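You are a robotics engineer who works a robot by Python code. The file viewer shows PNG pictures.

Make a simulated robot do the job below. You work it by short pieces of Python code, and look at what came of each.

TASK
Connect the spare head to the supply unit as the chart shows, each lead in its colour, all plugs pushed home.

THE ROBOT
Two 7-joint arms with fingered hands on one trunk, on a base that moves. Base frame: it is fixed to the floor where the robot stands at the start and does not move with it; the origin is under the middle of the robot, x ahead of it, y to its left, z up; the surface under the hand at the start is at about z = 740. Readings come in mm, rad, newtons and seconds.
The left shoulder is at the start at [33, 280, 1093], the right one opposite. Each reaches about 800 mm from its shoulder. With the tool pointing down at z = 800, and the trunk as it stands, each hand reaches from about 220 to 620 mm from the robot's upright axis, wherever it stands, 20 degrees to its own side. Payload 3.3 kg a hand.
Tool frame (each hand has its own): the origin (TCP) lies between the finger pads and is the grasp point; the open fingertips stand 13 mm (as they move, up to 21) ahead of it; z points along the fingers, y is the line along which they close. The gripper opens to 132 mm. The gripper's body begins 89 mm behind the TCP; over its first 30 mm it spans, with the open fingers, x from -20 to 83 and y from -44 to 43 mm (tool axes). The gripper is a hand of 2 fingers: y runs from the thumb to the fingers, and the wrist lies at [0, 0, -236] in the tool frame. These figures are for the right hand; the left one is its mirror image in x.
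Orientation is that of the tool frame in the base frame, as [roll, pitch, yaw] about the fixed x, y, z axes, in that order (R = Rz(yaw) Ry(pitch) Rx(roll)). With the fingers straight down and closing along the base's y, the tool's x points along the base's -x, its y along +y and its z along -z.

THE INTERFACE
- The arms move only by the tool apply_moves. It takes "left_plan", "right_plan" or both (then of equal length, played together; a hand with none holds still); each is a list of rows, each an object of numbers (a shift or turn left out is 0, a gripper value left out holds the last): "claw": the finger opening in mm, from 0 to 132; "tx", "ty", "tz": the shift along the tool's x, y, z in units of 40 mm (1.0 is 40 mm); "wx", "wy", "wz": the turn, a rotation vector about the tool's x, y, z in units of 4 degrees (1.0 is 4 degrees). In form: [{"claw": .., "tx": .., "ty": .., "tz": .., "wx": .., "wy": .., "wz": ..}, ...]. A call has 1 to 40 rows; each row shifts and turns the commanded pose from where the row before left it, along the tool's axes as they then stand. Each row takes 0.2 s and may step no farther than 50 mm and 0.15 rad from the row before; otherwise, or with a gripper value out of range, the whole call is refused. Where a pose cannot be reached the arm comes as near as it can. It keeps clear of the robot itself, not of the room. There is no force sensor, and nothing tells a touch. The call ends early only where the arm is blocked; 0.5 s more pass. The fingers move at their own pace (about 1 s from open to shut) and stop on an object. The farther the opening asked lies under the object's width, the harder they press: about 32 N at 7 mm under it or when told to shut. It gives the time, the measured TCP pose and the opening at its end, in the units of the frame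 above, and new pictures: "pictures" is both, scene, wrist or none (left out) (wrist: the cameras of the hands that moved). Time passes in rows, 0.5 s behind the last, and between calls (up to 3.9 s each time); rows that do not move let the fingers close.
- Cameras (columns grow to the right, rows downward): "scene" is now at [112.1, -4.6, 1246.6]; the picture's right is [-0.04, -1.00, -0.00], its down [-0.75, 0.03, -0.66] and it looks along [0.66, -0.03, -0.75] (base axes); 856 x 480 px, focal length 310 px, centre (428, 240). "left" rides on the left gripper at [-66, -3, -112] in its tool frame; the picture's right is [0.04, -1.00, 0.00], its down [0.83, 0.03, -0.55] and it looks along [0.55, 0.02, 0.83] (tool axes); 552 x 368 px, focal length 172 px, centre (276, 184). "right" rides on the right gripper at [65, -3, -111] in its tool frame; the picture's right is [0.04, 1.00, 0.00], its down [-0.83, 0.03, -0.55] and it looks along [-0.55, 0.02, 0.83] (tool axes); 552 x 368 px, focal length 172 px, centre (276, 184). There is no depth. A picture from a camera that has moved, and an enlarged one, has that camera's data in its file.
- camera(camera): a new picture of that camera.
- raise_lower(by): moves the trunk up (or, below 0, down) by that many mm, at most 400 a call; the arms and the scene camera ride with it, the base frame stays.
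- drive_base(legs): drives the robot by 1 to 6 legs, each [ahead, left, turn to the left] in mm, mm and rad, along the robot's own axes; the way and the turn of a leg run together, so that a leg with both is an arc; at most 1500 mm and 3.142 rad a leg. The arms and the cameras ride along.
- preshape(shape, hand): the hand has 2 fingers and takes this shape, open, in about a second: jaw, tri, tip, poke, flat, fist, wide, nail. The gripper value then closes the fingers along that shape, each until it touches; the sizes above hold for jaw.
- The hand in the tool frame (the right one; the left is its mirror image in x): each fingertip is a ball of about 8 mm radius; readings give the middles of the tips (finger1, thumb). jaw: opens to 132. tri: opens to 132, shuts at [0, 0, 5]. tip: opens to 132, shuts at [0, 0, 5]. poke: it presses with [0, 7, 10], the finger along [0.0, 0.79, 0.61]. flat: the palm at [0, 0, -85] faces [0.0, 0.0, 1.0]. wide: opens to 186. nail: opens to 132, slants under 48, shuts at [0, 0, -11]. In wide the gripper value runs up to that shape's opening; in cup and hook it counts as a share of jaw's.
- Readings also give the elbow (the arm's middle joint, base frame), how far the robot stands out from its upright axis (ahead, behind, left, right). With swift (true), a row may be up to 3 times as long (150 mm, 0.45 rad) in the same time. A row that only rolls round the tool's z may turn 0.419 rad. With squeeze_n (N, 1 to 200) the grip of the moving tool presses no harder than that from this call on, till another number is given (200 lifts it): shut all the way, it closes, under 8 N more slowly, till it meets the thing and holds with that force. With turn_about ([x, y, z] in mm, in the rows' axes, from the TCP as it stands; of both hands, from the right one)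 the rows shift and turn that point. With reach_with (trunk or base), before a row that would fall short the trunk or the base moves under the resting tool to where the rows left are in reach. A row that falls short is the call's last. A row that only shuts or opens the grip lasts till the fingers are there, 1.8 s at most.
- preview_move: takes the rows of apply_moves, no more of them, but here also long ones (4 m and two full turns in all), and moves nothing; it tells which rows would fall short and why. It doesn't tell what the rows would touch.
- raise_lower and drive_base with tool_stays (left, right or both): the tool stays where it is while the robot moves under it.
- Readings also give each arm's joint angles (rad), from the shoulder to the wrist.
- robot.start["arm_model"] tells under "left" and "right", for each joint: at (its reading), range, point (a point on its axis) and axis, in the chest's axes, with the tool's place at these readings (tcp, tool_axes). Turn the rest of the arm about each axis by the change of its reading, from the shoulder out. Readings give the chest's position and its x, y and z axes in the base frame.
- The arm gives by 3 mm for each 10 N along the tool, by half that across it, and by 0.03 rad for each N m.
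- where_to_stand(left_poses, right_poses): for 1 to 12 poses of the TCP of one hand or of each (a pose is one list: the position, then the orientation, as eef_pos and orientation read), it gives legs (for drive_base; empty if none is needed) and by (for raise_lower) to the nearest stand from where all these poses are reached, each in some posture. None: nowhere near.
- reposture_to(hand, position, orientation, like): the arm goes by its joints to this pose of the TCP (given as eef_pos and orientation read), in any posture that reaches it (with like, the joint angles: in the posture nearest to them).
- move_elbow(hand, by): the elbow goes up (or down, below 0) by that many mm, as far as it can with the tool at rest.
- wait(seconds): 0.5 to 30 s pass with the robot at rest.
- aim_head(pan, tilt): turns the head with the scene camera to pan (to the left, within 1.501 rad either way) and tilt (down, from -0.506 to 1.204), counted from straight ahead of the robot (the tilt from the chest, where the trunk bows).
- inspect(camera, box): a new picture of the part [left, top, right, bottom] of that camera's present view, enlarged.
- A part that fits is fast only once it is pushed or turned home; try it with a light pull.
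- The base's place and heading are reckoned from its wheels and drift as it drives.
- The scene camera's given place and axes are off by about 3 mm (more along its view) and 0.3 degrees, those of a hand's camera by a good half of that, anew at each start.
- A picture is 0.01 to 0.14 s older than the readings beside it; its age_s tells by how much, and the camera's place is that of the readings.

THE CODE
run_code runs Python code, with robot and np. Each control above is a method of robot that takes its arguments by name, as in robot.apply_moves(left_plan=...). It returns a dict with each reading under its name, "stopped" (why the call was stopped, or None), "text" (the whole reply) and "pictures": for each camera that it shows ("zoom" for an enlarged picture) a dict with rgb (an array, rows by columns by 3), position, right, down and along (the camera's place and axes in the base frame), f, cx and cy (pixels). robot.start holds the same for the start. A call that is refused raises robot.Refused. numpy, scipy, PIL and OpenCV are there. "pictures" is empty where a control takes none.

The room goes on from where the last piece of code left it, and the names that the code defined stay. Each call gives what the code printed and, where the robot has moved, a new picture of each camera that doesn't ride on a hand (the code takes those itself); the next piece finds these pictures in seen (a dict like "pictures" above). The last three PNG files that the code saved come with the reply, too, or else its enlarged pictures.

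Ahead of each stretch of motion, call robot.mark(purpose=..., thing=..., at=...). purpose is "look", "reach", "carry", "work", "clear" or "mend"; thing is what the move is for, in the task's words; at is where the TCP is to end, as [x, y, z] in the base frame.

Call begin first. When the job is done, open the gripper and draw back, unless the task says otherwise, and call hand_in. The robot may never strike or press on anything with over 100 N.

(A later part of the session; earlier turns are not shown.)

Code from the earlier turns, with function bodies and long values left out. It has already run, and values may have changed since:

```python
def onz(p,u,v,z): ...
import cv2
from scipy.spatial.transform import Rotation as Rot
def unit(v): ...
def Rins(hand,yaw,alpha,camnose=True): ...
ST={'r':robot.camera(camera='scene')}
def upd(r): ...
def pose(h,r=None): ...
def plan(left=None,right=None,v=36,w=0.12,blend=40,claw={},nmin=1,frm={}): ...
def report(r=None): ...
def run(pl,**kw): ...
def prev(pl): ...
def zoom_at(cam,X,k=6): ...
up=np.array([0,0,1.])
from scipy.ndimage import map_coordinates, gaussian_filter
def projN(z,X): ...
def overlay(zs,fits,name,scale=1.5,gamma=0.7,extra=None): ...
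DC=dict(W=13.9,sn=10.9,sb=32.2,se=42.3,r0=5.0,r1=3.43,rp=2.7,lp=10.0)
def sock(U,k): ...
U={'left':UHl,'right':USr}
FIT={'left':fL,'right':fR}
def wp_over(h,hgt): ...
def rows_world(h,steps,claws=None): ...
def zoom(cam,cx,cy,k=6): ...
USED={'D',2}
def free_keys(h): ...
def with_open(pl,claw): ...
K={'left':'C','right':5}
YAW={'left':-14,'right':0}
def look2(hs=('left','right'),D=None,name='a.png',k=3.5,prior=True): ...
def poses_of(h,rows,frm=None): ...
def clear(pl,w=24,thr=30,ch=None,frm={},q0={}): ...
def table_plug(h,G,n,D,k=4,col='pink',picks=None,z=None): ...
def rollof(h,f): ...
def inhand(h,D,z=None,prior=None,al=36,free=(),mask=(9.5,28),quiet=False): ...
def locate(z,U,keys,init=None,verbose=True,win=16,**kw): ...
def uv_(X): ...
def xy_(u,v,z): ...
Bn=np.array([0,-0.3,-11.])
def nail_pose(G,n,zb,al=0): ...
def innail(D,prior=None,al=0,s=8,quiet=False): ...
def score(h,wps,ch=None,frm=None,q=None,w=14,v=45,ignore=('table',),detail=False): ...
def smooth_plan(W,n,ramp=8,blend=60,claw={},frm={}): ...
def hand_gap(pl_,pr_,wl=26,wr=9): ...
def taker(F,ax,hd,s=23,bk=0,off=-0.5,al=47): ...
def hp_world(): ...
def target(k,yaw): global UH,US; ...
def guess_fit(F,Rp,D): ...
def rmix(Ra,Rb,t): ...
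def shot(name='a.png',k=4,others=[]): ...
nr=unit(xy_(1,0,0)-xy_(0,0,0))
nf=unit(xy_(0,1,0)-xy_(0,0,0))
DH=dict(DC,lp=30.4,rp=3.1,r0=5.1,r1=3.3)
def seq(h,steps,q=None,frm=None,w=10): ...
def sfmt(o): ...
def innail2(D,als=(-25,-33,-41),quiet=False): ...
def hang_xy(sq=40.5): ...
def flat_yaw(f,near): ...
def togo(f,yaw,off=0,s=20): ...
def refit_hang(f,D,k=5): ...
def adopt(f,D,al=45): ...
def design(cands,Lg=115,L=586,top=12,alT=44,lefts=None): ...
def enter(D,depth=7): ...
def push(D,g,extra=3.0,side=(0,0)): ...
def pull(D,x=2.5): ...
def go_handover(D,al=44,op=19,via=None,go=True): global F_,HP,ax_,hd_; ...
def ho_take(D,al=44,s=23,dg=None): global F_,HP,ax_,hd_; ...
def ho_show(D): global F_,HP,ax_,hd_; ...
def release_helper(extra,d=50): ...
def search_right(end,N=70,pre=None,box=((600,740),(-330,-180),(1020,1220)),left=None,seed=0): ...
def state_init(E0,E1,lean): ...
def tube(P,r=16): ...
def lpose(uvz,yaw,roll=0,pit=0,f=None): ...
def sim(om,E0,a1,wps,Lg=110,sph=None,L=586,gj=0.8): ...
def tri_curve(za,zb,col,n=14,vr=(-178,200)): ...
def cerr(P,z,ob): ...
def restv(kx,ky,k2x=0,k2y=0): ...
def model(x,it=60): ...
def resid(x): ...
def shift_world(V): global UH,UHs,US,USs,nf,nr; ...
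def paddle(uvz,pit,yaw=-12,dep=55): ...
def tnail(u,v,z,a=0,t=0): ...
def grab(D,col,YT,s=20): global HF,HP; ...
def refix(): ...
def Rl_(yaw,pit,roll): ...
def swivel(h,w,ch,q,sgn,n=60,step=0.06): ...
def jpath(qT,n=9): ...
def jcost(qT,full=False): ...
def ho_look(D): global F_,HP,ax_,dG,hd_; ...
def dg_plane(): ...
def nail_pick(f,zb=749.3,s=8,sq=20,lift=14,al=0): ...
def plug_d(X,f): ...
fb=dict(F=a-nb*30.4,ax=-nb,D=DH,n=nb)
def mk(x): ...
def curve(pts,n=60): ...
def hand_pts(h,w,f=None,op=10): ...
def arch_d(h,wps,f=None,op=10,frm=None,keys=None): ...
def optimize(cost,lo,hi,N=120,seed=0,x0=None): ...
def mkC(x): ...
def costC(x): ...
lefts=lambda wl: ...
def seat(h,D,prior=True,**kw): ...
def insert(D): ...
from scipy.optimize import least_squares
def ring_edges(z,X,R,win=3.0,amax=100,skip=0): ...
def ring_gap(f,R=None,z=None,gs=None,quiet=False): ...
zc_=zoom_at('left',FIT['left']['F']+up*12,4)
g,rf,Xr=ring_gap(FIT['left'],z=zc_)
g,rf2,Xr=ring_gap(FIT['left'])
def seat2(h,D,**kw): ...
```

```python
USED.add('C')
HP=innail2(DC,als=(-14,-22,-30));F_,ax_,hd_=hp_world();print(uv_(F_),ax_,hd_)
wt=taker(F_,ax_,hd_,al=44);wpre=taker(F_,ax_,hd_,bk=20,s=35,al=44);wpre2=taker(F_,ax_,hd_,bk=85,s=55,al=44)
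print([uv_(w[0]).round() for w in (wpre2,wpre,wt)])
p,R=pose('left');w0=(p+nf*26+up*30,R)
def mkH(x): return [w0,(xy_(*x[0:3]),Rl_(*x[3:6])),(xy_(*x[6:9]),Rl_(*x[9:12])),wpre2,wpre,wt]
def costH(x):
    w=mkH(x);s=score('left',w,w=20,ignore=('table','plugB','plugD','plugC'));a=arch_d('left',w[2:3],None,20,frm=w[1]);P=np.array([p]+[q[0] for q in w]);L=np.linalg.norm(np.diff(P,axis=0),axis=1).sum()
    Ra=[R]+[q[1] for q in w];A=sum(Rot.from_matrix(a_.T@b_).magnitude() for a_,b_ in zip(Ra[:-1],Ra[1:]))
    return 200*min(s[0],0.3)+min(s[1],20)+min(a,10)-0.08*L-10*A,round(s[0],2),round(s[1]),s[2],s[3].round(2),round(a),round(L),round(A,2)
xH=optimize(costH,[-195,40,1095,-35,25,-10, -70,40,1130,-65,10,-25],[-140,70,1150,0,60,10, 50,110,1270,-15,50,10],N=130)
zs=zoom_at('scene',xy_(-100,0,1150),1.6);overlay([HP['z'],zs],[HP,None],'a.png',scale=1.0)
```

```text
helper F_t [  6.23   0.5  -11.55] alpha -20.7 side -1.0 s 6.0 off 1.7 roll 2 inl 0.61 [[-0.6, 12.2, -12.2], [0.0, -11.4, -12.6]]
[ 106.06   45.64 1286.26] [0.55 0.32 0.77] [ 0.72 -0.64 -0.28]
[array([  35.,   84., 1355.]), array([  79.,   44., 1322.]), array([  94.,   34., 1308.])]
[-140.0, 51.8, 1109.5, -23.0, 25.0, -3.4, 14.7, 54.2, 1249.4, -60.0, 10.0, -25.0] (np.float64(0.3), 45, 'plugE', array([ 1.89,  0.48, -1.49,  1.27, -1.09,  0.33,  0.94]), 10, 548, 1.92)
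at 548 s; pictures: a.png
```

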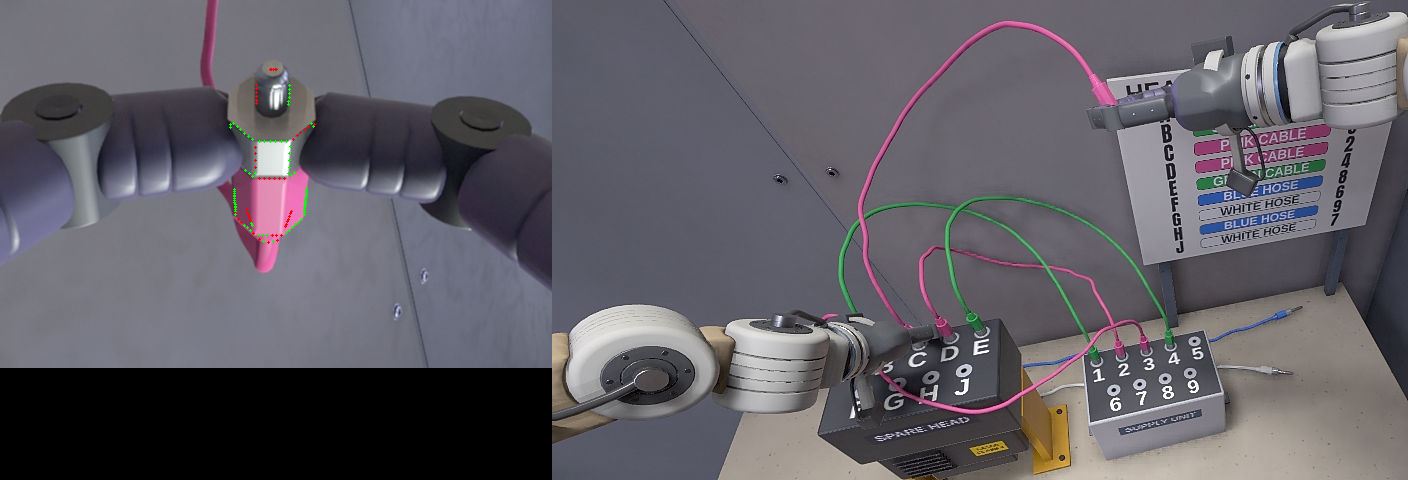

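```python
_innail=globals().get('_innail',innail)
RPIN=[8.7]
def innail(D,prior=None,al=0,s=8,quiet=False,pin=True):
    f=_innail(D,prior=prior,al=al,s=s,quiet=True)
    if pin and RPIN[0]:
        p,R=pose('right');c=R.T@(f['z']['position']-p);d=unit(f['Ft']-c);ts=np.arange(-7,7,0.1);Q=f['Ft']+ts[:,None]*d;b=np.mean(ST['r']['right_fingertips'],0)
        e=Q-b;a=f['axt'];ss=-e@a;cv=np.array([np.sin(np.radians(f['al'])),0,-np.cos(np.radians(f['al']))]);of=-e@cv
        t=ts[np.argmin((ss-RPIN[0])**2/0.8**2+of**2/1.2**2+ts**2/3**2)];f['Ft']=f['Ft']+t*d;f['F']=p+R@f['Ft'];f['tipt']=f['tipt']+t*d;f['tip']=p+R@f['tipt'];f['s']=(Bn-f['Ft'])@a;f['off']=(Bn-f['Ft'])@cv;f['dz']=t
    if not quiet:print('helper F_t',f['Ft'],'alpha %.1f side %.1f s %.1f off %.1f roll %.0f inl %.2f'%(f['al'],f['side'],f['s'],f['off'],rollof('right',f),f['inl']),'depth fix',f.get('dz'))
    return f
via=[w0,(xy_(*xH[0:3]),Rl_(*xH[3:6])),(xy_(*xH[6:9]),Rl_(*xH[9:12]))]
def go_handover(D,al=44,op=18,via=None,go=True,pl_only=False):
    global F_,ax_,hd_,HP
    HP=innail(D,prior=HP);F_,ax_,hd_=hp_world();wt=taker(F_,ax_,hd_,al=al);wpre=taker(F_,ax_,hd_,bk=20,s=35,al=al);wpre2=taker(F_,ax_,hd_,bk=85,s=55,al=al)
    pl=plan(left=via+[wpre2,wpre],v=36,w=0.13,blend=40);pl['left_plan'][4]['claw']=26;pl=with_open(pl,{'left':op});r=prev(pl);clear(pl,w=op,thr=50)
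    print([round(hand_gap(w,pose('right'))[0]) for w in poses_of('left',pl['left_plan'])+[wt]]);r2=prev(plan(left=via+[wpre2,wpre,wt],v=40,w=0.13,blend=40))
    if go and 'short' not in r['text']+r2['text']:
        robot.mark(purpose='reach',thing='other plug of the lead, held by the right hand',at=wt[0].tolist());run(pl);return ho_look(D)
    return pl
pl=go_handover(DC,via=via,go=False)
print([uv_(a[0]).round().astype(int).tolist() for a in poses_of('left',pl['left_plan'])])
```

```text
helper F_t [  8.09   0.45 -14.62] alpha -20.7 side -1.0 s 8.8 off -0.5 roll 2 inl 0.61 depth fix -3.600000000000012
{'left_plan': 20} every row is in reach
left fingertips at the last pose, as now bent (base frame): [[660.0, -167.0, 1330.0], [670.0, -150.0, 1317.0]]
left margin 0.30 {'head': (9.9, 0, 0), 'plugE': (33.4, 0, 11), 'plugA': (32.6, 0, 3), 'plugC': (-0.6, 0, 0), 'plugB': (-3.1, 0, 2), 'plugD': (-3.3, 0, 10)} end q [1.92, 0.53, -1.48, 1.35, -1.11, 0.34, 0.98] elb [ 506.  204. 1473.]
[282, 281, 281, 283, 263, 238, 209, 180, 152, 119, 87, 57, 42, 34, 30, 31, 38, 24, 11, 12, 10]
{'left_plan': 19} every row is in reach
left fingertips at the last pose, as now bent (base frame): [[669.0, -183.0, 1315.0], [678.0, -166.0, 1302.0]]
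[[-208, 5, 1013], [-208, 14, 1024], [-201, 28, 1044], [-183, 39, 1068], [-163, 45, 1087], [-140, 50, 1109], [-114, 52, 1133], [-88, 53, 1157], [-62, 53, 1180], [-35, 53, 1204], [-9, 54, 1228], [14, 56, 1255], [20, 62, 1274], [24, 67, 1291], [27, 72, 1307], [31, 77, 1324], [35, 82, 1340], [55, 70, 1340], [72, 54, 1328], [81, 46, 1321]]
at 548 s; pictures: scene, 1122_zoom.png
```

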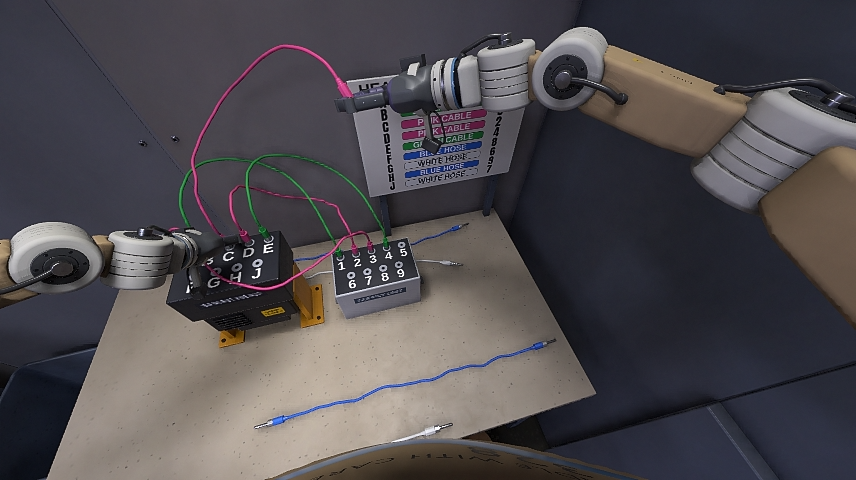

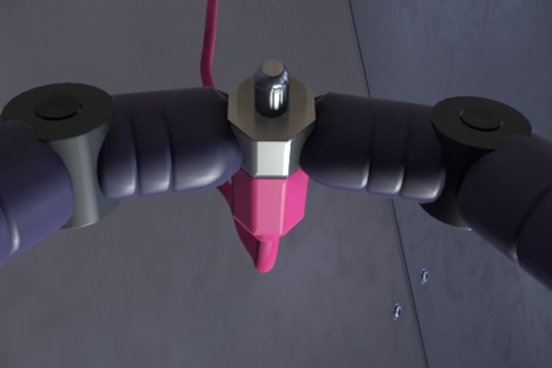

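```python
robot.mark(purpose='reach',thing='other plug of the pink cable, held by the right hand',at=taker(F_,ax_,hd_,al=44)[0].tolist());run(pl);ho_look(DC)
```

```text
left [664.7, -156.2, 1326.8] [2.463, -0.383, -0.223] w 24.4 q [1.94, 0.55, -1.49, 1.39, -1.1, 0.35, 1.01] elb [499.1, 207.9, 1481.4]
right [673.4, -174.1, 1289.0] [2.35, 1.171, -3.046] w 8.7 q [1.47, 0.27, -1.38, 1.3, -0.44, 0.16, 0.1] elb [313.8, -506.1, 1355.8]
t 553.5 base [123.8, -94.3, -0.308] chest [128.5, -100.8, 1380.0] stopped None
["left joints allow a turn about the tool's z of: [4.538, -2.094]"]
helper F_t [  8.05   0.44 -14.68] alpha -20.8 side -0.9 s 8.8 off -0.6 roll 2 inl 0.57 depth fix -3.7000000000000117
dG [0.67 0.54 0.1 ] (np.float64(107.78955326843413), 3, 3)
at 554 s; pictures: scene, a.png
```

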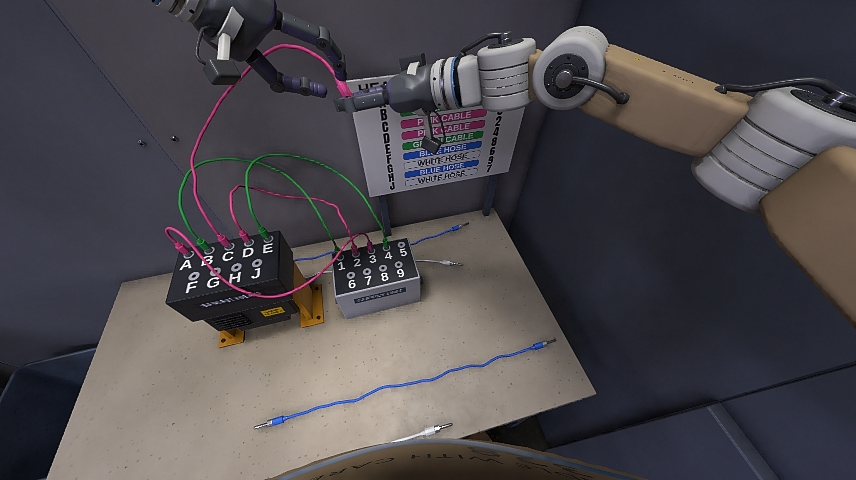

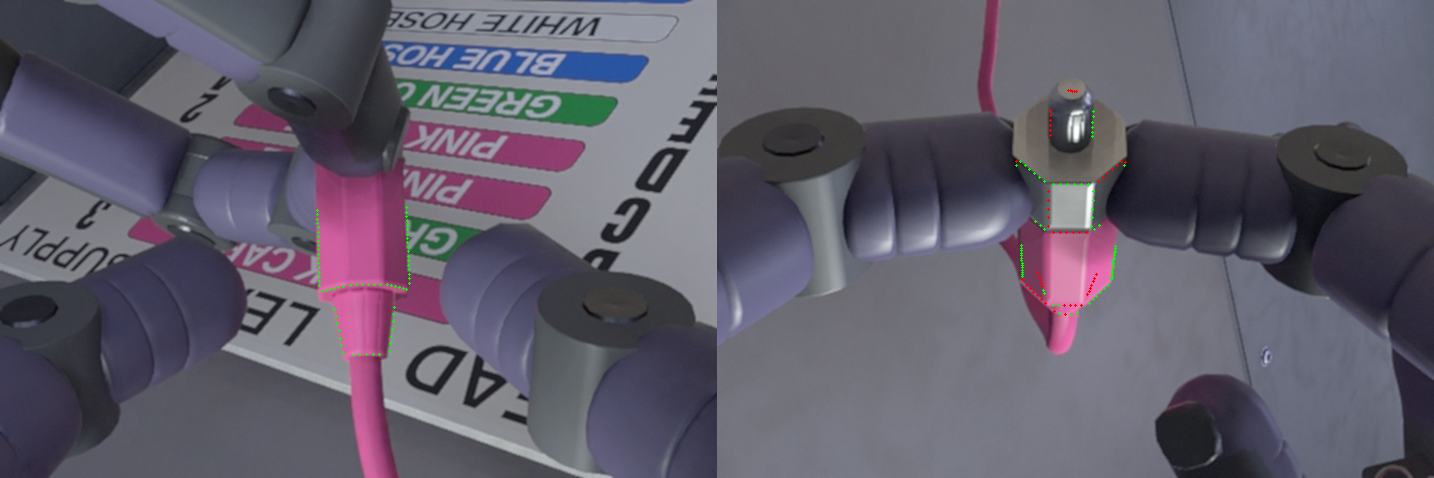

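```python
ho_take(DC,dg=dg_plane(),s=22.5)
```

```text
left [672.6, -173.9, 1306.1] [2.46, -0.384, -0.225] w 24.4 q [1.9, 0.5, -1.51, 1.33, -1.06, 0.33, 0.98] elb [506.4, 194.6, 1469.2]
right [673.7, -174.3, 1288.8] [2.35, 1.171, -3.048] w 8.7 q [1.47, 0.27, -1.38, 1.3, -0.44, 0.16, 0.1] elb [313.8, -506.1, 1355.8]
t 555.3 base [123.8, -94.3, -0.308] chest [128.6, -100.9, 1380.0] stopped None
["left joints allow a turn about the tool's z of: [4.538, -2.269]"]
helper F_t [  8.75   0.34 -14.77] alpha -21.7 side -0.5 s 9.5 off -0.3 roll 2 inl 0.66 depth fix 1.7999999999999687
ball minus plug: s 22.6 ahead -1.6 side 0.1
at 555 s; pictures: scene, a.png
```

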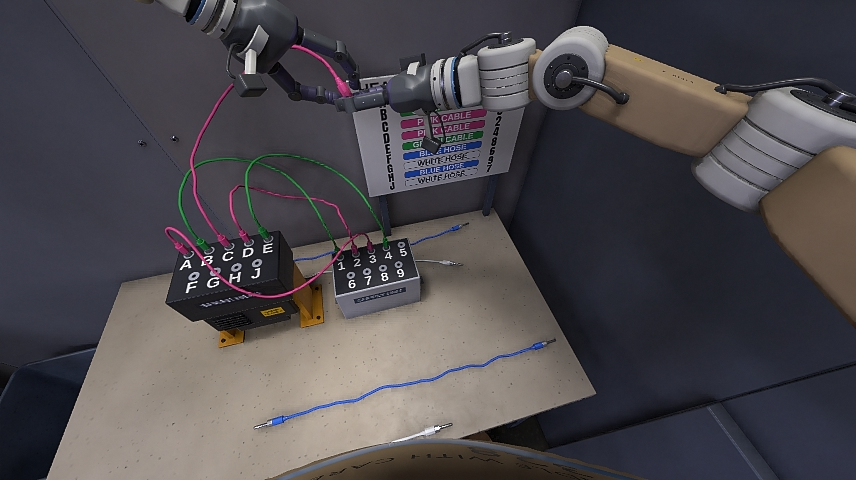

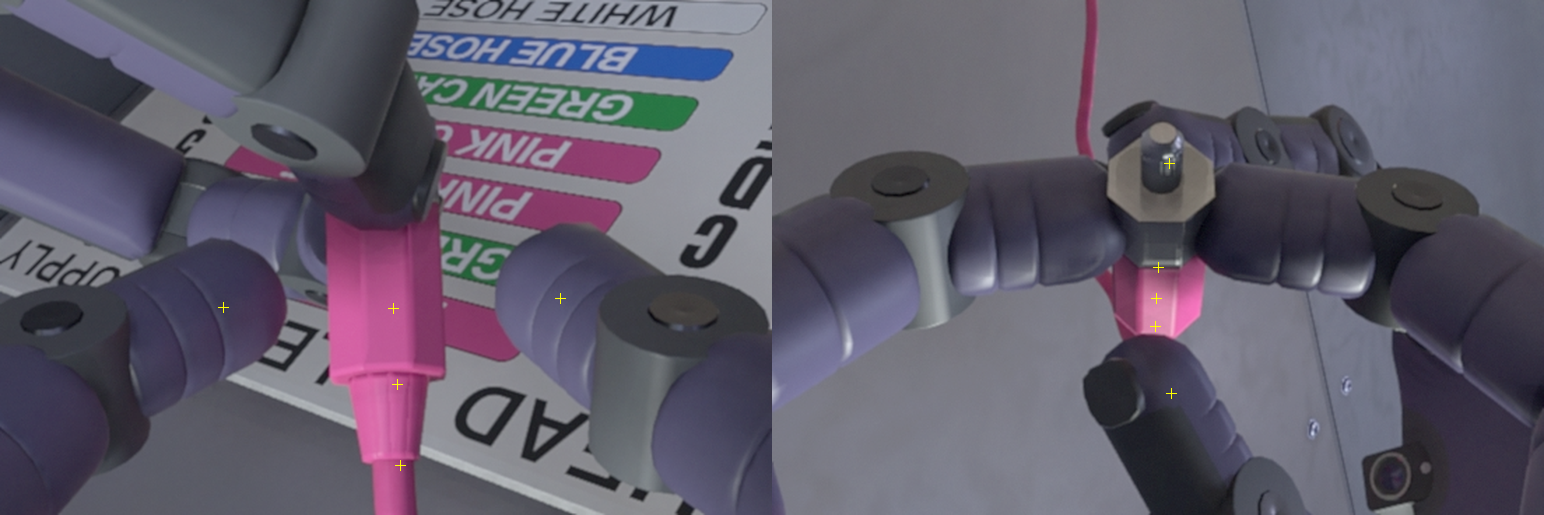

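```python
Fho=F_+dg_plane()*0.5
run({'left_plan':[{'claw':0},{},{}]})
target(5,-12);U['left']=dict(o=np.array([717.6,-81.6,869.3]),th=np.radians(-5.55),P=40.49)
FIT['left']=guess_fit(Fho,pose('right')[1]@HP['Rt'],DC);f=FIT['left'];print(f['Ft'],f['al'])
pl0,Rl0=pose('left')
for dzr in (0,-40,-80):
  for yaw in (-8,-14,-20):
    YAW['left']=yaw;w4=wp_over('left',13);w5=wp_over('left',-14)
    wl=[(xy_(150,20,1190+dzr),rmix(Rl0,w4[1],0.25)),(xy_(170,8,1050),rmix(Rl0,w4[1],0.65)),(w4[0]+up*45+nr*6,w4[1]),w4,w5]
    o,q=seq('left',[('ride',dzr),('arm',wl)])
    t=robot.preview_move(**plan(left=wl))['text'][:60] if dzr==0 else ''
    print(dzr,yaw,sfmt(o),q.round(2),t)
zs=zoom_at('scene',fb['F'],6);overlay([zs,zoom('left',276,166,4.5)],[None,None],'a.png',scale=1.0)
```

```text
left [672.6, -174.1, 1305.7] [2.46, -0.384, -0.225] w 7.8 q [1.9, 0.5, -1.51, 1.33, -1.06, 0.33, 0.98] elb [506.4, 194.6, 1469.2]
right [673.5, -173.9, 1289.2] [2.35, 1.169, -3.047] w 9.1 q [1.47, 0.27, -1.38, 1.3, -0.44, 0.16, 0.1] elb [310.5, -509.2, 1355.1]
t 556.6 base [123.8, -94.3, -0.308] chest [128.6, -100.9, 1380.0] stopped None
["left joints allow a turn about the tool's z of: [4.538, -2.269]"]
[-15.16   0.22  21.11] 43.065705889255376
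0 -8 9.00 185 chart | -1.17 2 plug4 [ 0.95 -0.39 -1.32  0.17  0.1  -0.86 -0.17] left hand would fall short: row 6, 7, 8, 9, 10, 11, 12, 13, 
0 -14 9.00 185 chart | -0.82 0 plug4 [ 0.92 -0.34 -1.27  0.24  0.13 -0.74 -0.31] left hand would fall short: row 6, 7, 8, 9, 10, 11, 12, 13, 
0 -20 9.00 185 chart | -0.14 -2 plug4 [ 0.9  -0.24 -1.39  0.42  0.03 -0.65 -0.22] left hand would fall short: row 6, 7, 8, 9, 10, 11 (row 6: t
-40 -8 9.00 179 chart | -0.22 2 plug4 [ 1.02 -0.4  -1.49  0.21 -0.15 -0.78  0.12] 
-40 -14 9.00 179 chart | 0.04 0 plug4 [ 1.15 -0.36 -2.01  0.38 -0.51 -0.59  0.75] 
-40 -20 9.00 179 chart | 0.15 -2 plug4 [ 1.23 -0.25 -2.1   0.61 -0.5  -0.57  0.82] 
-80 -8 9.00 177 chart | 0.02 2 plug4 [ 1.26 -0.38 -1.94  0.46 -0.72 -0.68  0.93] 
-80 -14 9.00 177 chart | 0.12 0 plug4 [ 1.33 -0.28 -2.06  0.69 -0.71 -0.63  1.03] 
-80 -20 9.00 177 chart | 0.21 -2 plug4 [ 1.37 -0.19 -2.08  0.85 -0.63 -0.63  0.96]
at 557 s; pictures: scene, a.png
```

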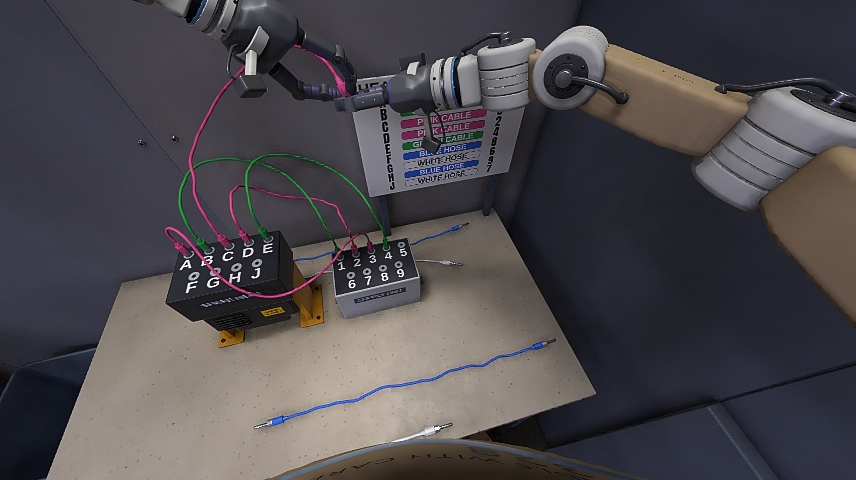

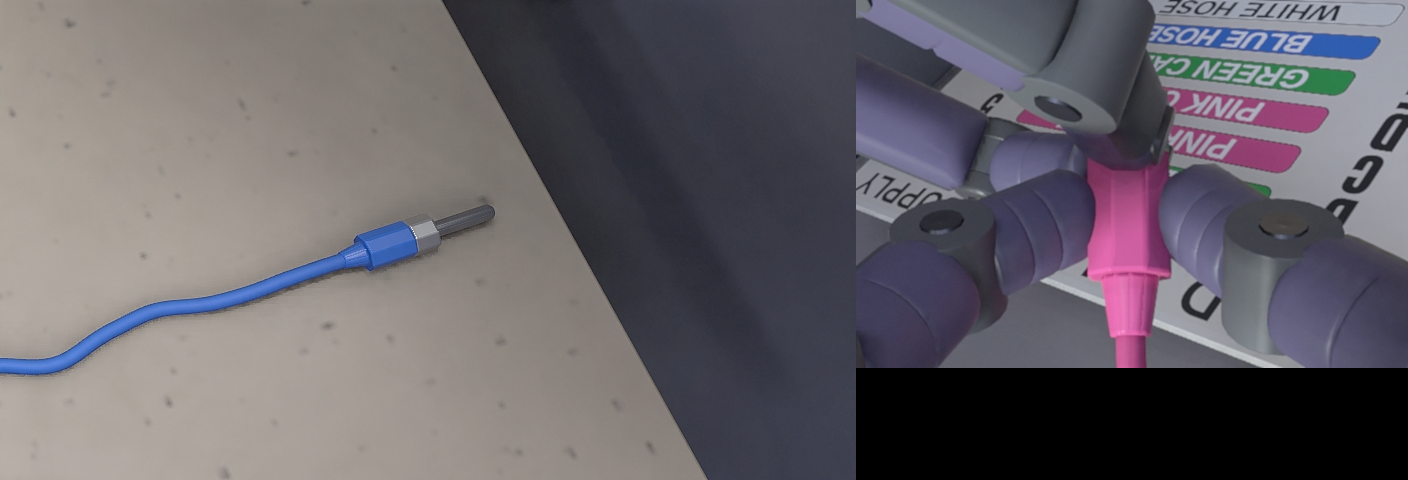

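```python
a=onz(zs,495,210,747);b=onz(zs,344,260,748.5);nb=unit((a-b)*[1,1,0]);Fb=a-nb*30.4;print(a,b,np.linalg.norm(a-b),Fb,nb)
Gb=Fb-8*nb;pr0,Rr0=pose('right')
for dzr in (-90,-70,0):
  for al in (5,12,18):
    w=nail_pose(Gb,nb,782,al);w2=nail_pose(Gb,nb,749.3,al);rh=release_helper([])[0]
    o,q=seq('right',[('ride',dzr),('arm',[(rh[0]+up*dzr,rh[1]),(np.array([620,-270,1210.+dzr]),rmix(Rr0,w[1],0.5)),(np.array([450,-400,930.]),w[1])]),('arm',[w,w2])])
    print(dzr,al,sfmt(o),q.round(2))
for dzr in (-70,-90,-110):
  for yaw in (-16,-20,-24):
    YAW['left']=yaw;w4=wp_over('left',13);w5=wp_over('left',-14)
    wl=[(xy_(140,20,1210+dzr),rmix(Rl0,w4[1],0.3)),(xy_(168,8,1020),rmix(Rl0,w4[1],0.7)),(w4[0]+up*45+nr*6,w4[1]),w4,w5]
    o,q=seq('left',[('ride',dzr),('arm',wl)]);print(dzr,yaw,sfmt(o),q.round(2))
```

```text
[ 363.51 -540.6   747.  ] [ 367.61 -467.98  748.5 ] 72.74996883560351 [ 365.22 -510.25  747.  ] [-0.06 -1.   -0.  ]
-90 5 9.00 87 rwall | 0.37 48 rwall | 0.20 24 rwall [ 1.39  0.46 -2.36  1.42 -0.71 -0.17 -0.81]
-90 12 9.00 87 rwall | 0.31 48 rwall | 0.17 49 rwall [ 1.38  0.36 -2.39  1.42 -0.8  -0.25 -0.69]
-90 18 9.00 87 rwall | 0.26 49 rwall | 0.14 74 rwall [ 1.37  0.27 -2.42  1.39 -0.89 -0.29 -0.58]
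-70 5 9.00 87 rwall | 0.39 48 rwall | 0.19 32 rwall [ 1.33  0.43 -2.37  1.33 -0.67 -0.15 -0.83]
-70 12 9.00 87 rwall | 0.33 49 rwall | 0.16 57 rwall [ 1.32  0.33 -2.4   1.33 -0.76 -0.23 -0.72]
-70 18 9.00 87 rwall | 0.28 50 rwall | 0.13 82 rwall [ 1.31  0.24 -2.43  1.29 -0.85 -0.28 -0.62]
0 5 9.00 88 rwall | 0.31 50 rwall | 0.16 66 rwall [ 1.1   0.28 -2.4   0.91 -0.55 -0.01 -0.92]
0 12 9.00 88 rwall | 0.28 51 rwall | 0.13 88 rwall [ 1.09  0.2  -2.43  0.89 -0.64 -0.1  -0.83]
0 18 9.00 88 rwall | 0.23 52 rwall | 0.10 101 rwall [ 1.06  0.11 -2.46  0.83 -0.73 -0.15 -0.77]
-70 -16 9.00 178 chart | 0.14 0 plug4 [ 1.31 -0.26 -2.07  0.7  -0.65 -0.63  0.97]
-70 -20 9.00 178 chart | 0.20 -2 plug4 [ 1.33 -0.2  -2.08  0.8  -0.6  -0.63  0.93]
-70 -24 9.00 178 chart | 0.26 -3 plug4 [ 1.35 -0.14 -2.09  0.88 -0.54 -0.62  0.85]
-90 -16 9.00 177 chart | 0.16 0 plug4 [ 1.38 -0.24 -2.06  0.8  -0.73 -0.64  1.04]
-90 -20 9.00 177 chart | 0.23 -2 plug4 [ 1.39 -0.18 -2.07  0.9  -0.67 -0.64  0.98]
-90 -24 9.00 177 chart | 0.28 -3 plug4 [ 1.4  -0.12 -2.07  0.97 -0.6  -0.64  0.9 ]
-110 -16 9.00 176 chart | 0.18 0 plug4 [ 1.44 -0.22 -2.05  0.88 -0.79 -0.65  1.1 ]
-110 -20 9.00 176 chart | 0.24 -2 plug4 [ 1.45 -0.16 -2.05  0.97 -0.73 -0.65  1.04]
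-110 -24 9.00 176 chart | 0.30 -3 plug4 [ 1.46 -0.1  -2.05  1.04 -0.66 -0.65  0.95]
at 557 s; pictures: none, as the robot has not moved
```

```python
YAW['left']=-20;DZ=75;ALB=12
wh=nail_pose(Gb,nb,783+DZ,ALB)
wr=search_right((np.array([460,-400,1000.]),wh[1]),N=50,box=((560,700),(-330,-200),(1080,1240)))
wr=wr+[(wh[0]+up*40+[10,12,0],wh[1]),wh];print(score('right',wr)[:3])
pl0,Rl0=pose('left');w4=wp_over('left',22+DZ)
wl=[(xy_(135,15,1215),rmix(Rl0,w4[1],0.25)),(xy_(165,5,1110),rmix(Rl0,w4[1],0.65)),(w4[0]+up*35+nr*4,w4[1]),w4]
print(score('left',wl)[:3])
pr=plan(right=wr,v=38,w=0.125,blend=40)['right_plan'];plf=smooth_plan({'left':wl},18,ramp=5,blend=60)['left_plan'];print(len(pr),len(plf))
pr=[{'claw':30},{}]+pr;plf=[{}]*8+plf;N=max(len(pr),len(plf));pl={'left_plan':plf+[{}]*(N-len(plf)),'right_plan':pr+[{}]*(N-len(pr))}
PL=poses_of('left',pl['left_plan']);PR=poses_of('right',pl['right_plan']);print([int(hand_gap(a,b,10,30)[0]) for a,b in zip(PL,PR)])
clear(pl,w=12,thr=60);prev(pl)
```

```text
(np.float64(0.32201864084450893), np.float64(56.68695589938898), 'rwall') [ 618.2  -225.8  1212.76    0.51   -2.88]
(np.float64(0.16052631927223127), np.float64(54.18010716518006), 'rwall')
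(np.float64(0.2664842132625488), np.float64(71.02925329541779), 'plug4')
24 18
[10, 10, 17, 39, 55, 61, 67, 73, 73, 70, 70, 82, 96, 111, 124, 131, 139, 138, 133, 132, 140, 153, 172, 199, 216, 224]
left margin 0.27 {} end q [1.38, -0.14, -2.02, 0.97, -0.72, -0.66, 1.0] elb [ 475.   15. 1314.]
right margin 0.16 {'rwall': (53.3, 4, 23)} end q [1.38, 0.35, -2.41, 1.47, -0.82, -0.23, -0.65] elb [ 292. -533. 1307.]
{'left_plan': 26, 'right_plan': 26} every row is in reach
left fingertips at the last pose, as now bent (base frame): [[697.0, -253.0, 998.0], [704.0, -232.0, 1000.0]]
right fingertips at the last pose, as now bent (base frame): [[356.0, -502.0, 857.0], [380.0, -503.0, 857.0]]
at 557 s; pictures: scene
```

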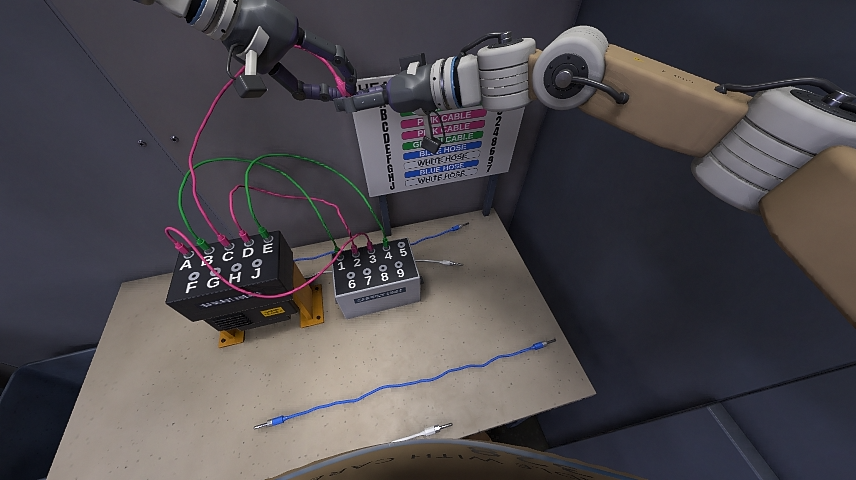

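```python
robot.mark(purpose='carry',thing='pink cable plug to supply socket 5',at=(w4[0]-up*DZ).tolist())
r=run(pl)
if not r['stopped']:
    r=upd(robot.raise_lower(by=-DZ));report()
    o=look2(('left',))
```

```text
left [695.8, -241.1, 1001.8] [-3.12, -0.816, -0.369] w 8.0 q [1.4, -0.11, -2.02, 1.02, -0.73, -0.67, 1.01] elb [475.5, 19.9, 1317.1]
right [367.9, -505.6, 847.5] [-3.136, -0.206, -1.627] w 30.1 q [1.29, 0.44, -2.19, 1.45, -0.96, -0.33, -0.76] elb [270.7, -548.7, 1286.3]
t 563.8 base [123.8, -94.3, -0.308] chest [127.3, -102.4, 1377.8] stopped None
["left joints allow a turn about the tool's z of: [1.222, -4.014]", "right joints allow a turn about the tool's z of: [4.363, -2.443]"]
left [696.3, -241.4, 927.1] [-3.12, -0.814, -0.37] w 8.0 q [1.11, 0.02, -1.48, 1.06, -0.53, -0.98, 0.32] elb [470.2, 59.6, 1175.3]
right [368.5, -504.8, 772.6] [-3.136, -0.206, -1.627] w 30.1 q [1.12, 0.52, -1.84, 1.41, -1.13, -0.48, -0.92] elb [243.9, -560.8, 1181.1]
t 565.3 base [123.8, -94.3, -0.308] chest [127.4, -101.9, 1304.8] stopped None
left tip_t [-23.56   0.94  26.16] alpha 41.7 side -0.8 s 21.8 off -0.1 roll 0 inl 0.71 rms 0.30 
holes [9, 5] o [719.09 -82.56 869.3 ] th -6.24 rms 0.017
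left tip minus hole [-2.66  0.78 22.7 ] tilt deg [ 1.03 -2.11]
at 566 s; pictures: scene, a.png
```

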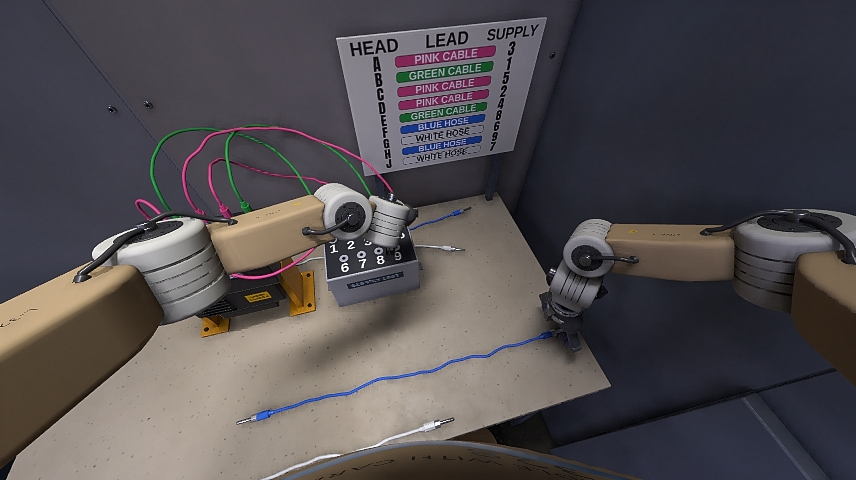

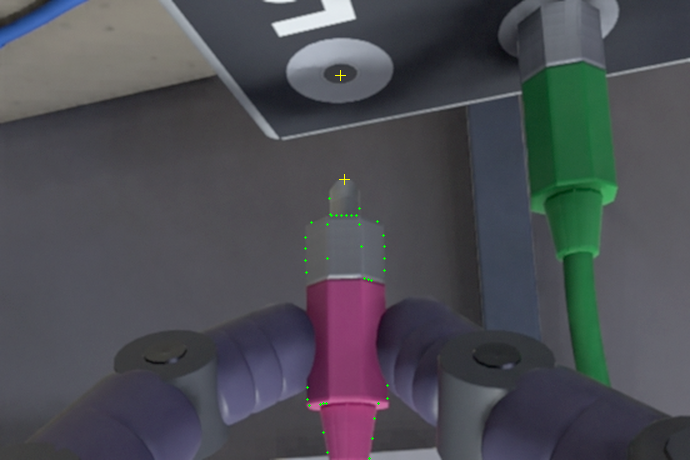

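```python
RR={'back':10.2,'front':10.2}
isfront=lambda k:k in (6,7,8,9,'F','G','H','J')
def rings_fit(zs,V,keys,freeR=False,wz=0.3,wth=60,wins=(7,4,2.5,2),quiet=False,half=()):
    V0=dict(V);x=np.r_[V['o'],V['th'],RR['front']];mkV=lambda x:dict(V0,o=x[:3].copy(),th=x[3]);rad=lambda k,x:x[4] if isfront(k) else RR['back']
    for win in wins:
        data=[]
        for z in zs:
            for k in keys:
                X=sock(mkV(x),k)
                if (X-z['position'])@z['along']<25:continue
                hf=k in USED or k in half;E,q,n,e=ring_edges(z,X,rad(k,x),win*z['f']/600*150/np.linalg.norm(X-z['position']) if win>2.5 else win,amax=95 if hf else 177);ok=e>max(7,0.35*np.percentile(e,75))
                if ok.sum()>15:data.append((z,k,E[ok],q[ok],n[ok]))
        if not data: print('no rings');return V,[]
        def res(x):
            W=mkV(x);return np.concatenate([((projN(z,sock(W,k)+E*rad(k,x))-q)*n).sum(1) for z,k,E,q,n in data]+[[(x[2]-V0['o'][2])*wz,(x[3]-V0['th'])*wth,(x[4]-RR['front'])*(0.1 if freeR else 100)]])
        s=least_squares(res,x,loss='cauchy',f_scale=0.5,x_scale=[1,1,1,0.01,0.1]);x=s.x
    W=mkV(x)
    if not quiet:print('rings',[(k,len(E)) for z,k,E,q,n in data],'o',W['o'],'th %.2f Rfront %.2f med %.2f'%(np.degrees(W['th']),x[4],np.median(np.abs(s.fun))))
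    return W,[dict(uv=np.vstack([projN(z,sock(W,k)+E*rad(k,x)) for z_,k,E,q,n in data if z_ is z]+[np.zeros((1,2))]),ok=[True]*999) for z in zs]
X=sock(U['left'],5);z1=zoom_at('left',X+nf*22-nr*20,2.0);z2=zoom_at('left',X-nr*15+up*10,4)
W,ov=rings_fit([z1,z2],U['left'],[3,4,5,7,8,9],freeR=True);overlay([z1,z2],ov,'a.png')
print(FIT['left']['tip']-sock(W,5))
W2,_=rings_fit([z2],U['left'],[5]);print(FIT['left']['tip']-sock(W2,5))
```

```text
rings [(3, 61), (4, 61), (5, 61), (8, 29), (9, 61), (4, 61), (5, 61)] o [717.14 -82.41 868.4 ] th -5.42 Rfront 10.29 med 0.41
[-3.02  0.86 23.6 ]
rings [(5, 61)] o [717.79 -82.17 869.58] th -6.24 Rfront 10.20 med 0.16
[-1.36  0.39 22.42]
at 566 s; pictures: a.png
```

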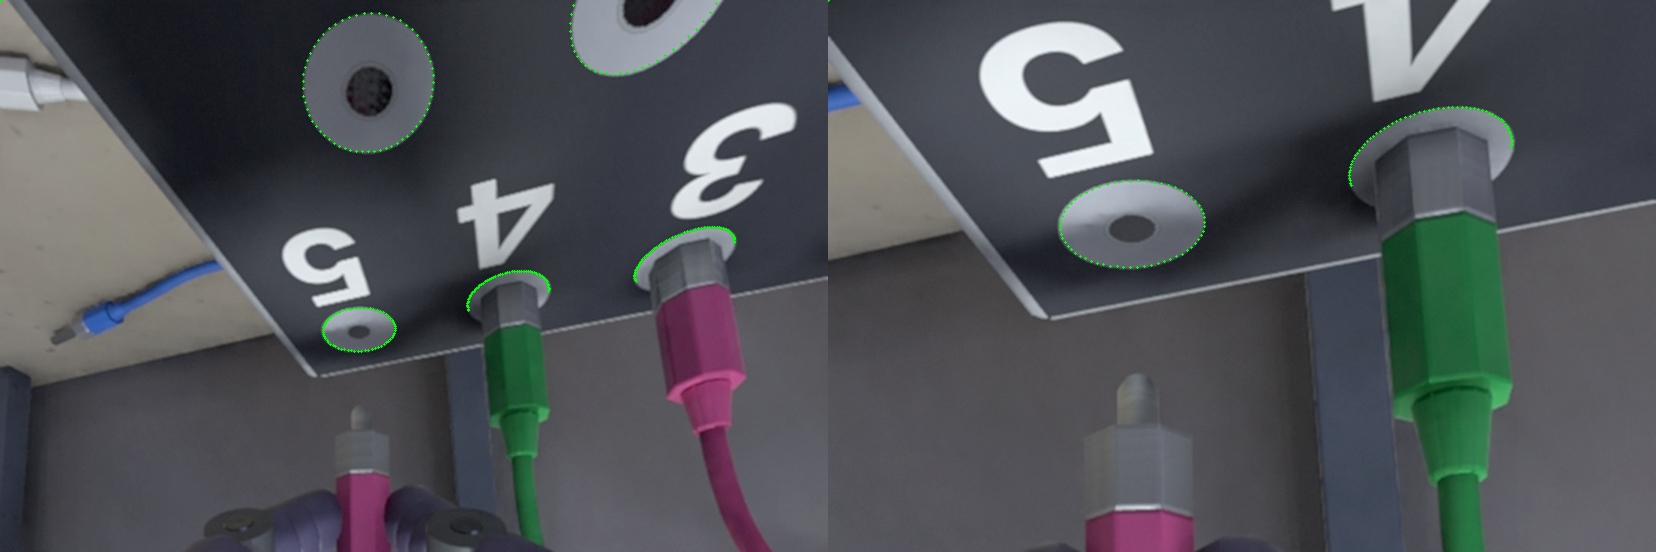

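```python
RR.update(back=10.28,front=10.29)
V=dict(W);V['o']=W['o']+np.array([-0.9,0.25,0.6]);U['left']=V;print(FIT['left']['tip']-sock(V,5))
ok=insert(DC)
```

```text
[-2.12  0.61 23.  ]
left [698.3, -241.0, 899.3] [3.123, -0.852, -0.327] w 8.1 q [1.08, 0.01, -1.6, 0.99, -0.36, -0.91, 0.31] elb [461.2, 57.9, 1164.8]
right [368.6, -504.6, 772.3] [-3.136, -0.206, -1.627] w 30.1 q [1.12, 0.52, -1.85, 1.41, -1.13, -0.48, -0.92] elb [242.9, -559.9, 1180.7]
t 567.9 base [123.8, -94.3, -0.308] chest [126.6, -102.3, 1305.4] stopped None
["left joints allow a turn about the tool's z of: [2.269, -2.269]"]
left tip_t [-24.08   0.7   25.05] alpha 39.2 side -0.9 s 21.4 off 0.1 roll -1 inl 0.78 rms 0.29 
  ring: gap 5.32 R 10.18 side 0.05 n 61 rms 0.28
  gap 5.32 tilt [ 1.84 -0.84] ring minus model [-0.07  0.22  0.07] tcp [ 698.3 -241.   899.3]
left [698.1, -241.1, 892.1] [3.123, -0.853, -0.327] w 8.2 q [1.07, -0.0, -1.61, 0.96, -0.34, -0.9, 0.3] elb [462.9, 54.6, 1163.7]
right [368.3, -504.5, 772.4] [-3.136, -0.206, -1.627] w 30.1 q [1.12, 0.52, -1.85, 1.4, -1.13, -0.48, -0.92] elb [247.1, -558.2, 1177.9]
t 568.9 base [123.8, -94.3, -0.308] chest [125.7, -102.1, 1305.7] stopped None
["left joints allow a turn about the tool's z of: [2.269, -2.269]"]
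left tip_t [-23.46   0.41  25.01] alpha 40.4 side -1.2 s 20.9 off -0.2 roll -1 inl 0.76 rms 0.31 
  ring: gap 0.10 R 10.18 side -0.00 n 61 rms 0.29
  gap 0.10 tilt [ 0.55 -0.74] ring minus model [ 0.19  0.25 -1.41] tcp [ 698.1 -241.1  892.1]
  preload 3.4
left [698.7, -241.4, 893.2] [3.125, -0.845, -0.332] w 8.1 q [1.07, 0.0, -1.6, 0.98, -0.35, -0.91, 0.3] elb [463.1, 57.2, 1163.4]
right [368.2, -505.0, 770.2] [-3.136, -0.206, -1.627] w 30.1 q [1.12, 0.52, -1.85, 1.41, -1.13, -0.48, -0.92] elb [243.1, -556.9, 1181.4]
t 569.5 base [123.8, -94.3, -0.308] chest [127.8, -102.9, 1303.4] stopped None
["left joints allow a turn about the tool's z of: [2.269, -2.269]"]
left tip_t [-23.11   0.85  26.17] alpha 42.1 side -0.5 s 21.4 off -0.0 roll -1 inl 0.69 rms 0.35 
  ring: gap 0.11 R 10.22 side 0.03 n 61 rms 0.20
  gap 0.11 tilt [-0.46  0.27] ring minus model [ 1.24 -0.58 -0.86] tcp [ 698.7 -241.4  893.2]
  pull 1.4
HOME
at 570 s; pictures: scene, a.png
```

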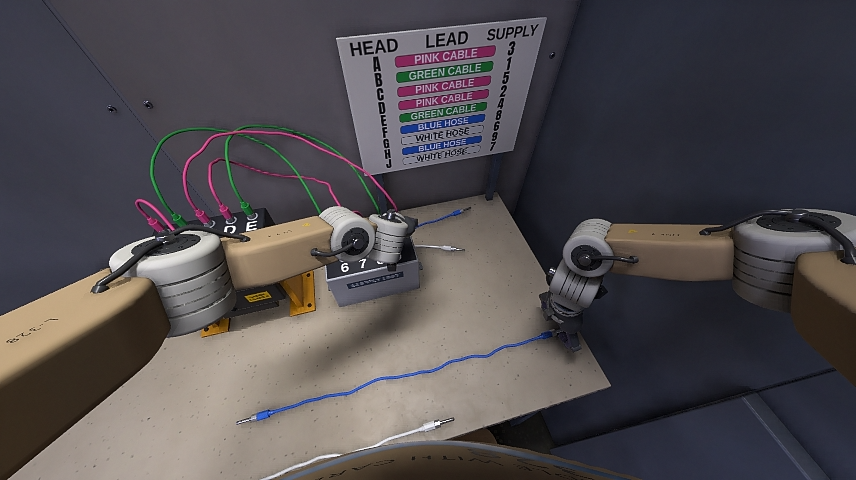

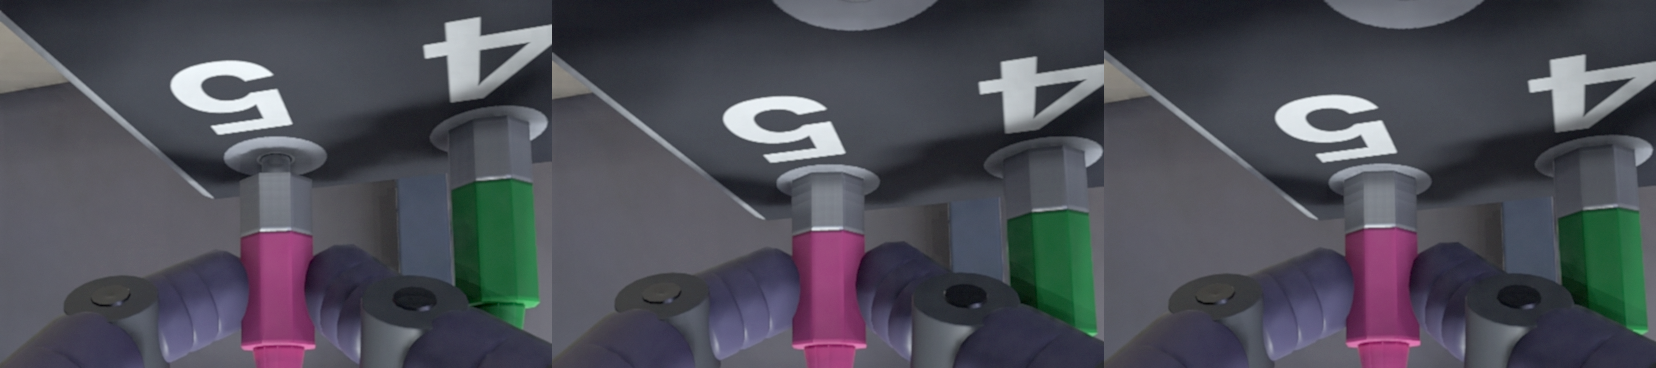

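```python
ST['zc']+=1.4;run({'left_plan':rows_world('left',[(0,0,1.4)])+[{}]});g,d=seat2('left',DC);print('pull',ST['zc']-pose('left')[0][2])
```

```text
left [698.0, -240.3, 895.4] [3.125, -0.845, -0.332] w 8.1 q [1.07, 0.01, -1.6, 0.99, -0.36, -0.91, 0.31] elb [465.6, 58.0, 1166.3]
right [368.1, -505.0, 770.2] [-3.136, -0.206, -1.627] w 30.1 q [1.12, 0.52, -1.85, 1.41, -1.13, -0.48, -0.92] elb [243.1, -556.9, 1181.4]
t 570.6 base [123.8, -94.3, -0.308] chest [128.6, -102.5, 1304.3] stopped None
["left joints allow a turn about the tool's z of: [2.269, -2.269]"]
left tip_t [-23.21   0.81  26.86] alpha 42.4 side -0.5 s 22.0 off 0.3 roll -1 inl 0.72 rms 0.38 
  ring: gap 0.10 R 10.23 side 0.09 n 61 rms 0.22
  gap 0.10 tilt [-0.73  0.43] ring minus model [0.91 0.37 0.82] tcp [ 698.  -240.3  895.4]
pull 0.6000000000000227
at 571 s; pictures: scene, 1173_zoom.png
```

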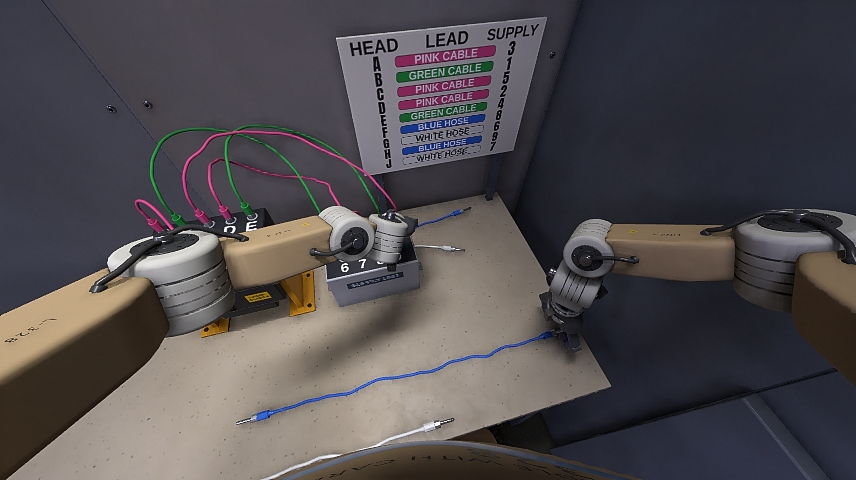

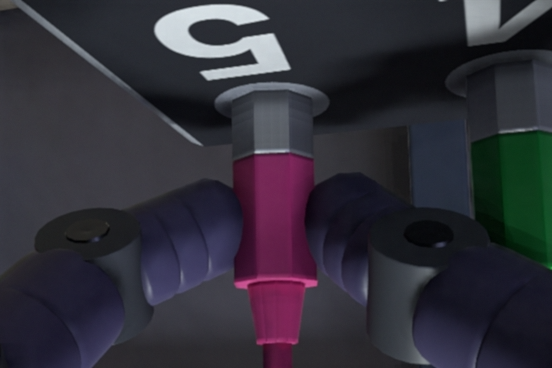

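```python
USED.add(5)
p,R=pose('left');Wstand=(xy_(-30,235,800),Rins('left',-47,48))
wl=[(p+nf*22+up*14,R),(xy_(160,90,930),R),(xy_(120,185,900),rmix(R,Wstand[1],0.5)),Wstand]
pl=plan(left=wl,v=32,blend=36);pl['left_plan']=[{'claw':18}]+pl['left_plan'];pl['left_plan'][5]['claw']=30
clear(pl,w=18);r=prev(pl)
if 'short' not in r['text']:
    robot.mark(purpose='clear',thing='pink cable plug in supply socket 5',at=Wstand[0].tolist());run(pl)
    fb=table_plug('right',Fb-19*nb,nb,DH,col='blue')
    zs=zoom_at('scene',xy_(-80,40,980),2.2);overlay([fb['z'],zs],[fb,None],'a.png',scale=1.1)
```

```text
left margin 0.00 {'supply': (12.9, 0, 0), 'plug3': (24.4, 0, 3), 'plug4': (-7.5, 0, 2), 'plug5': (0.1, 0, 8)} end q [1.07, 0.59, -2.57, 1.88, 0.7, -0.83, -0.24] elb [ 474.  238. 1162.]
{'left_plan': 15} every row is in reach
left fingertips at the last pose, as now bent (base frame): [[484.0, -39.0, 796.0], [501.0, -23.0, 797.0]]
left [489.1, -27.7, 800.1] [-3.141, -0.74, -0.828] w 29.6 q [1.06, 0.61, -2.55, 1.89, 0.7, -0.82, -0.27] elb [472.0, 247.7, 1164.4]
right [367.2, -502.5, 770.8] [-3.136, -0.208, -1.627] w 30.1 q [1.12, 0.52, -1.85, 1.41, -1.13, -0.48, -0.92] elb [243.1, -556.9, 1181.4]
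t 575.5 base [123.8, -94.3, -0.308] chest [128.1, -99.7, 1304.2] stopped None
["left joints allow a turn about the tool's z of: [2.793, -3.665]"]
right G [ 365.03 -488.84  745.73] n [-0.06 -1.    0.  ] roll -0.3 inl 0.90 G-ball [ -2.14  14.75 -19.88]
at 576 s; pictures: scene, a.png
```

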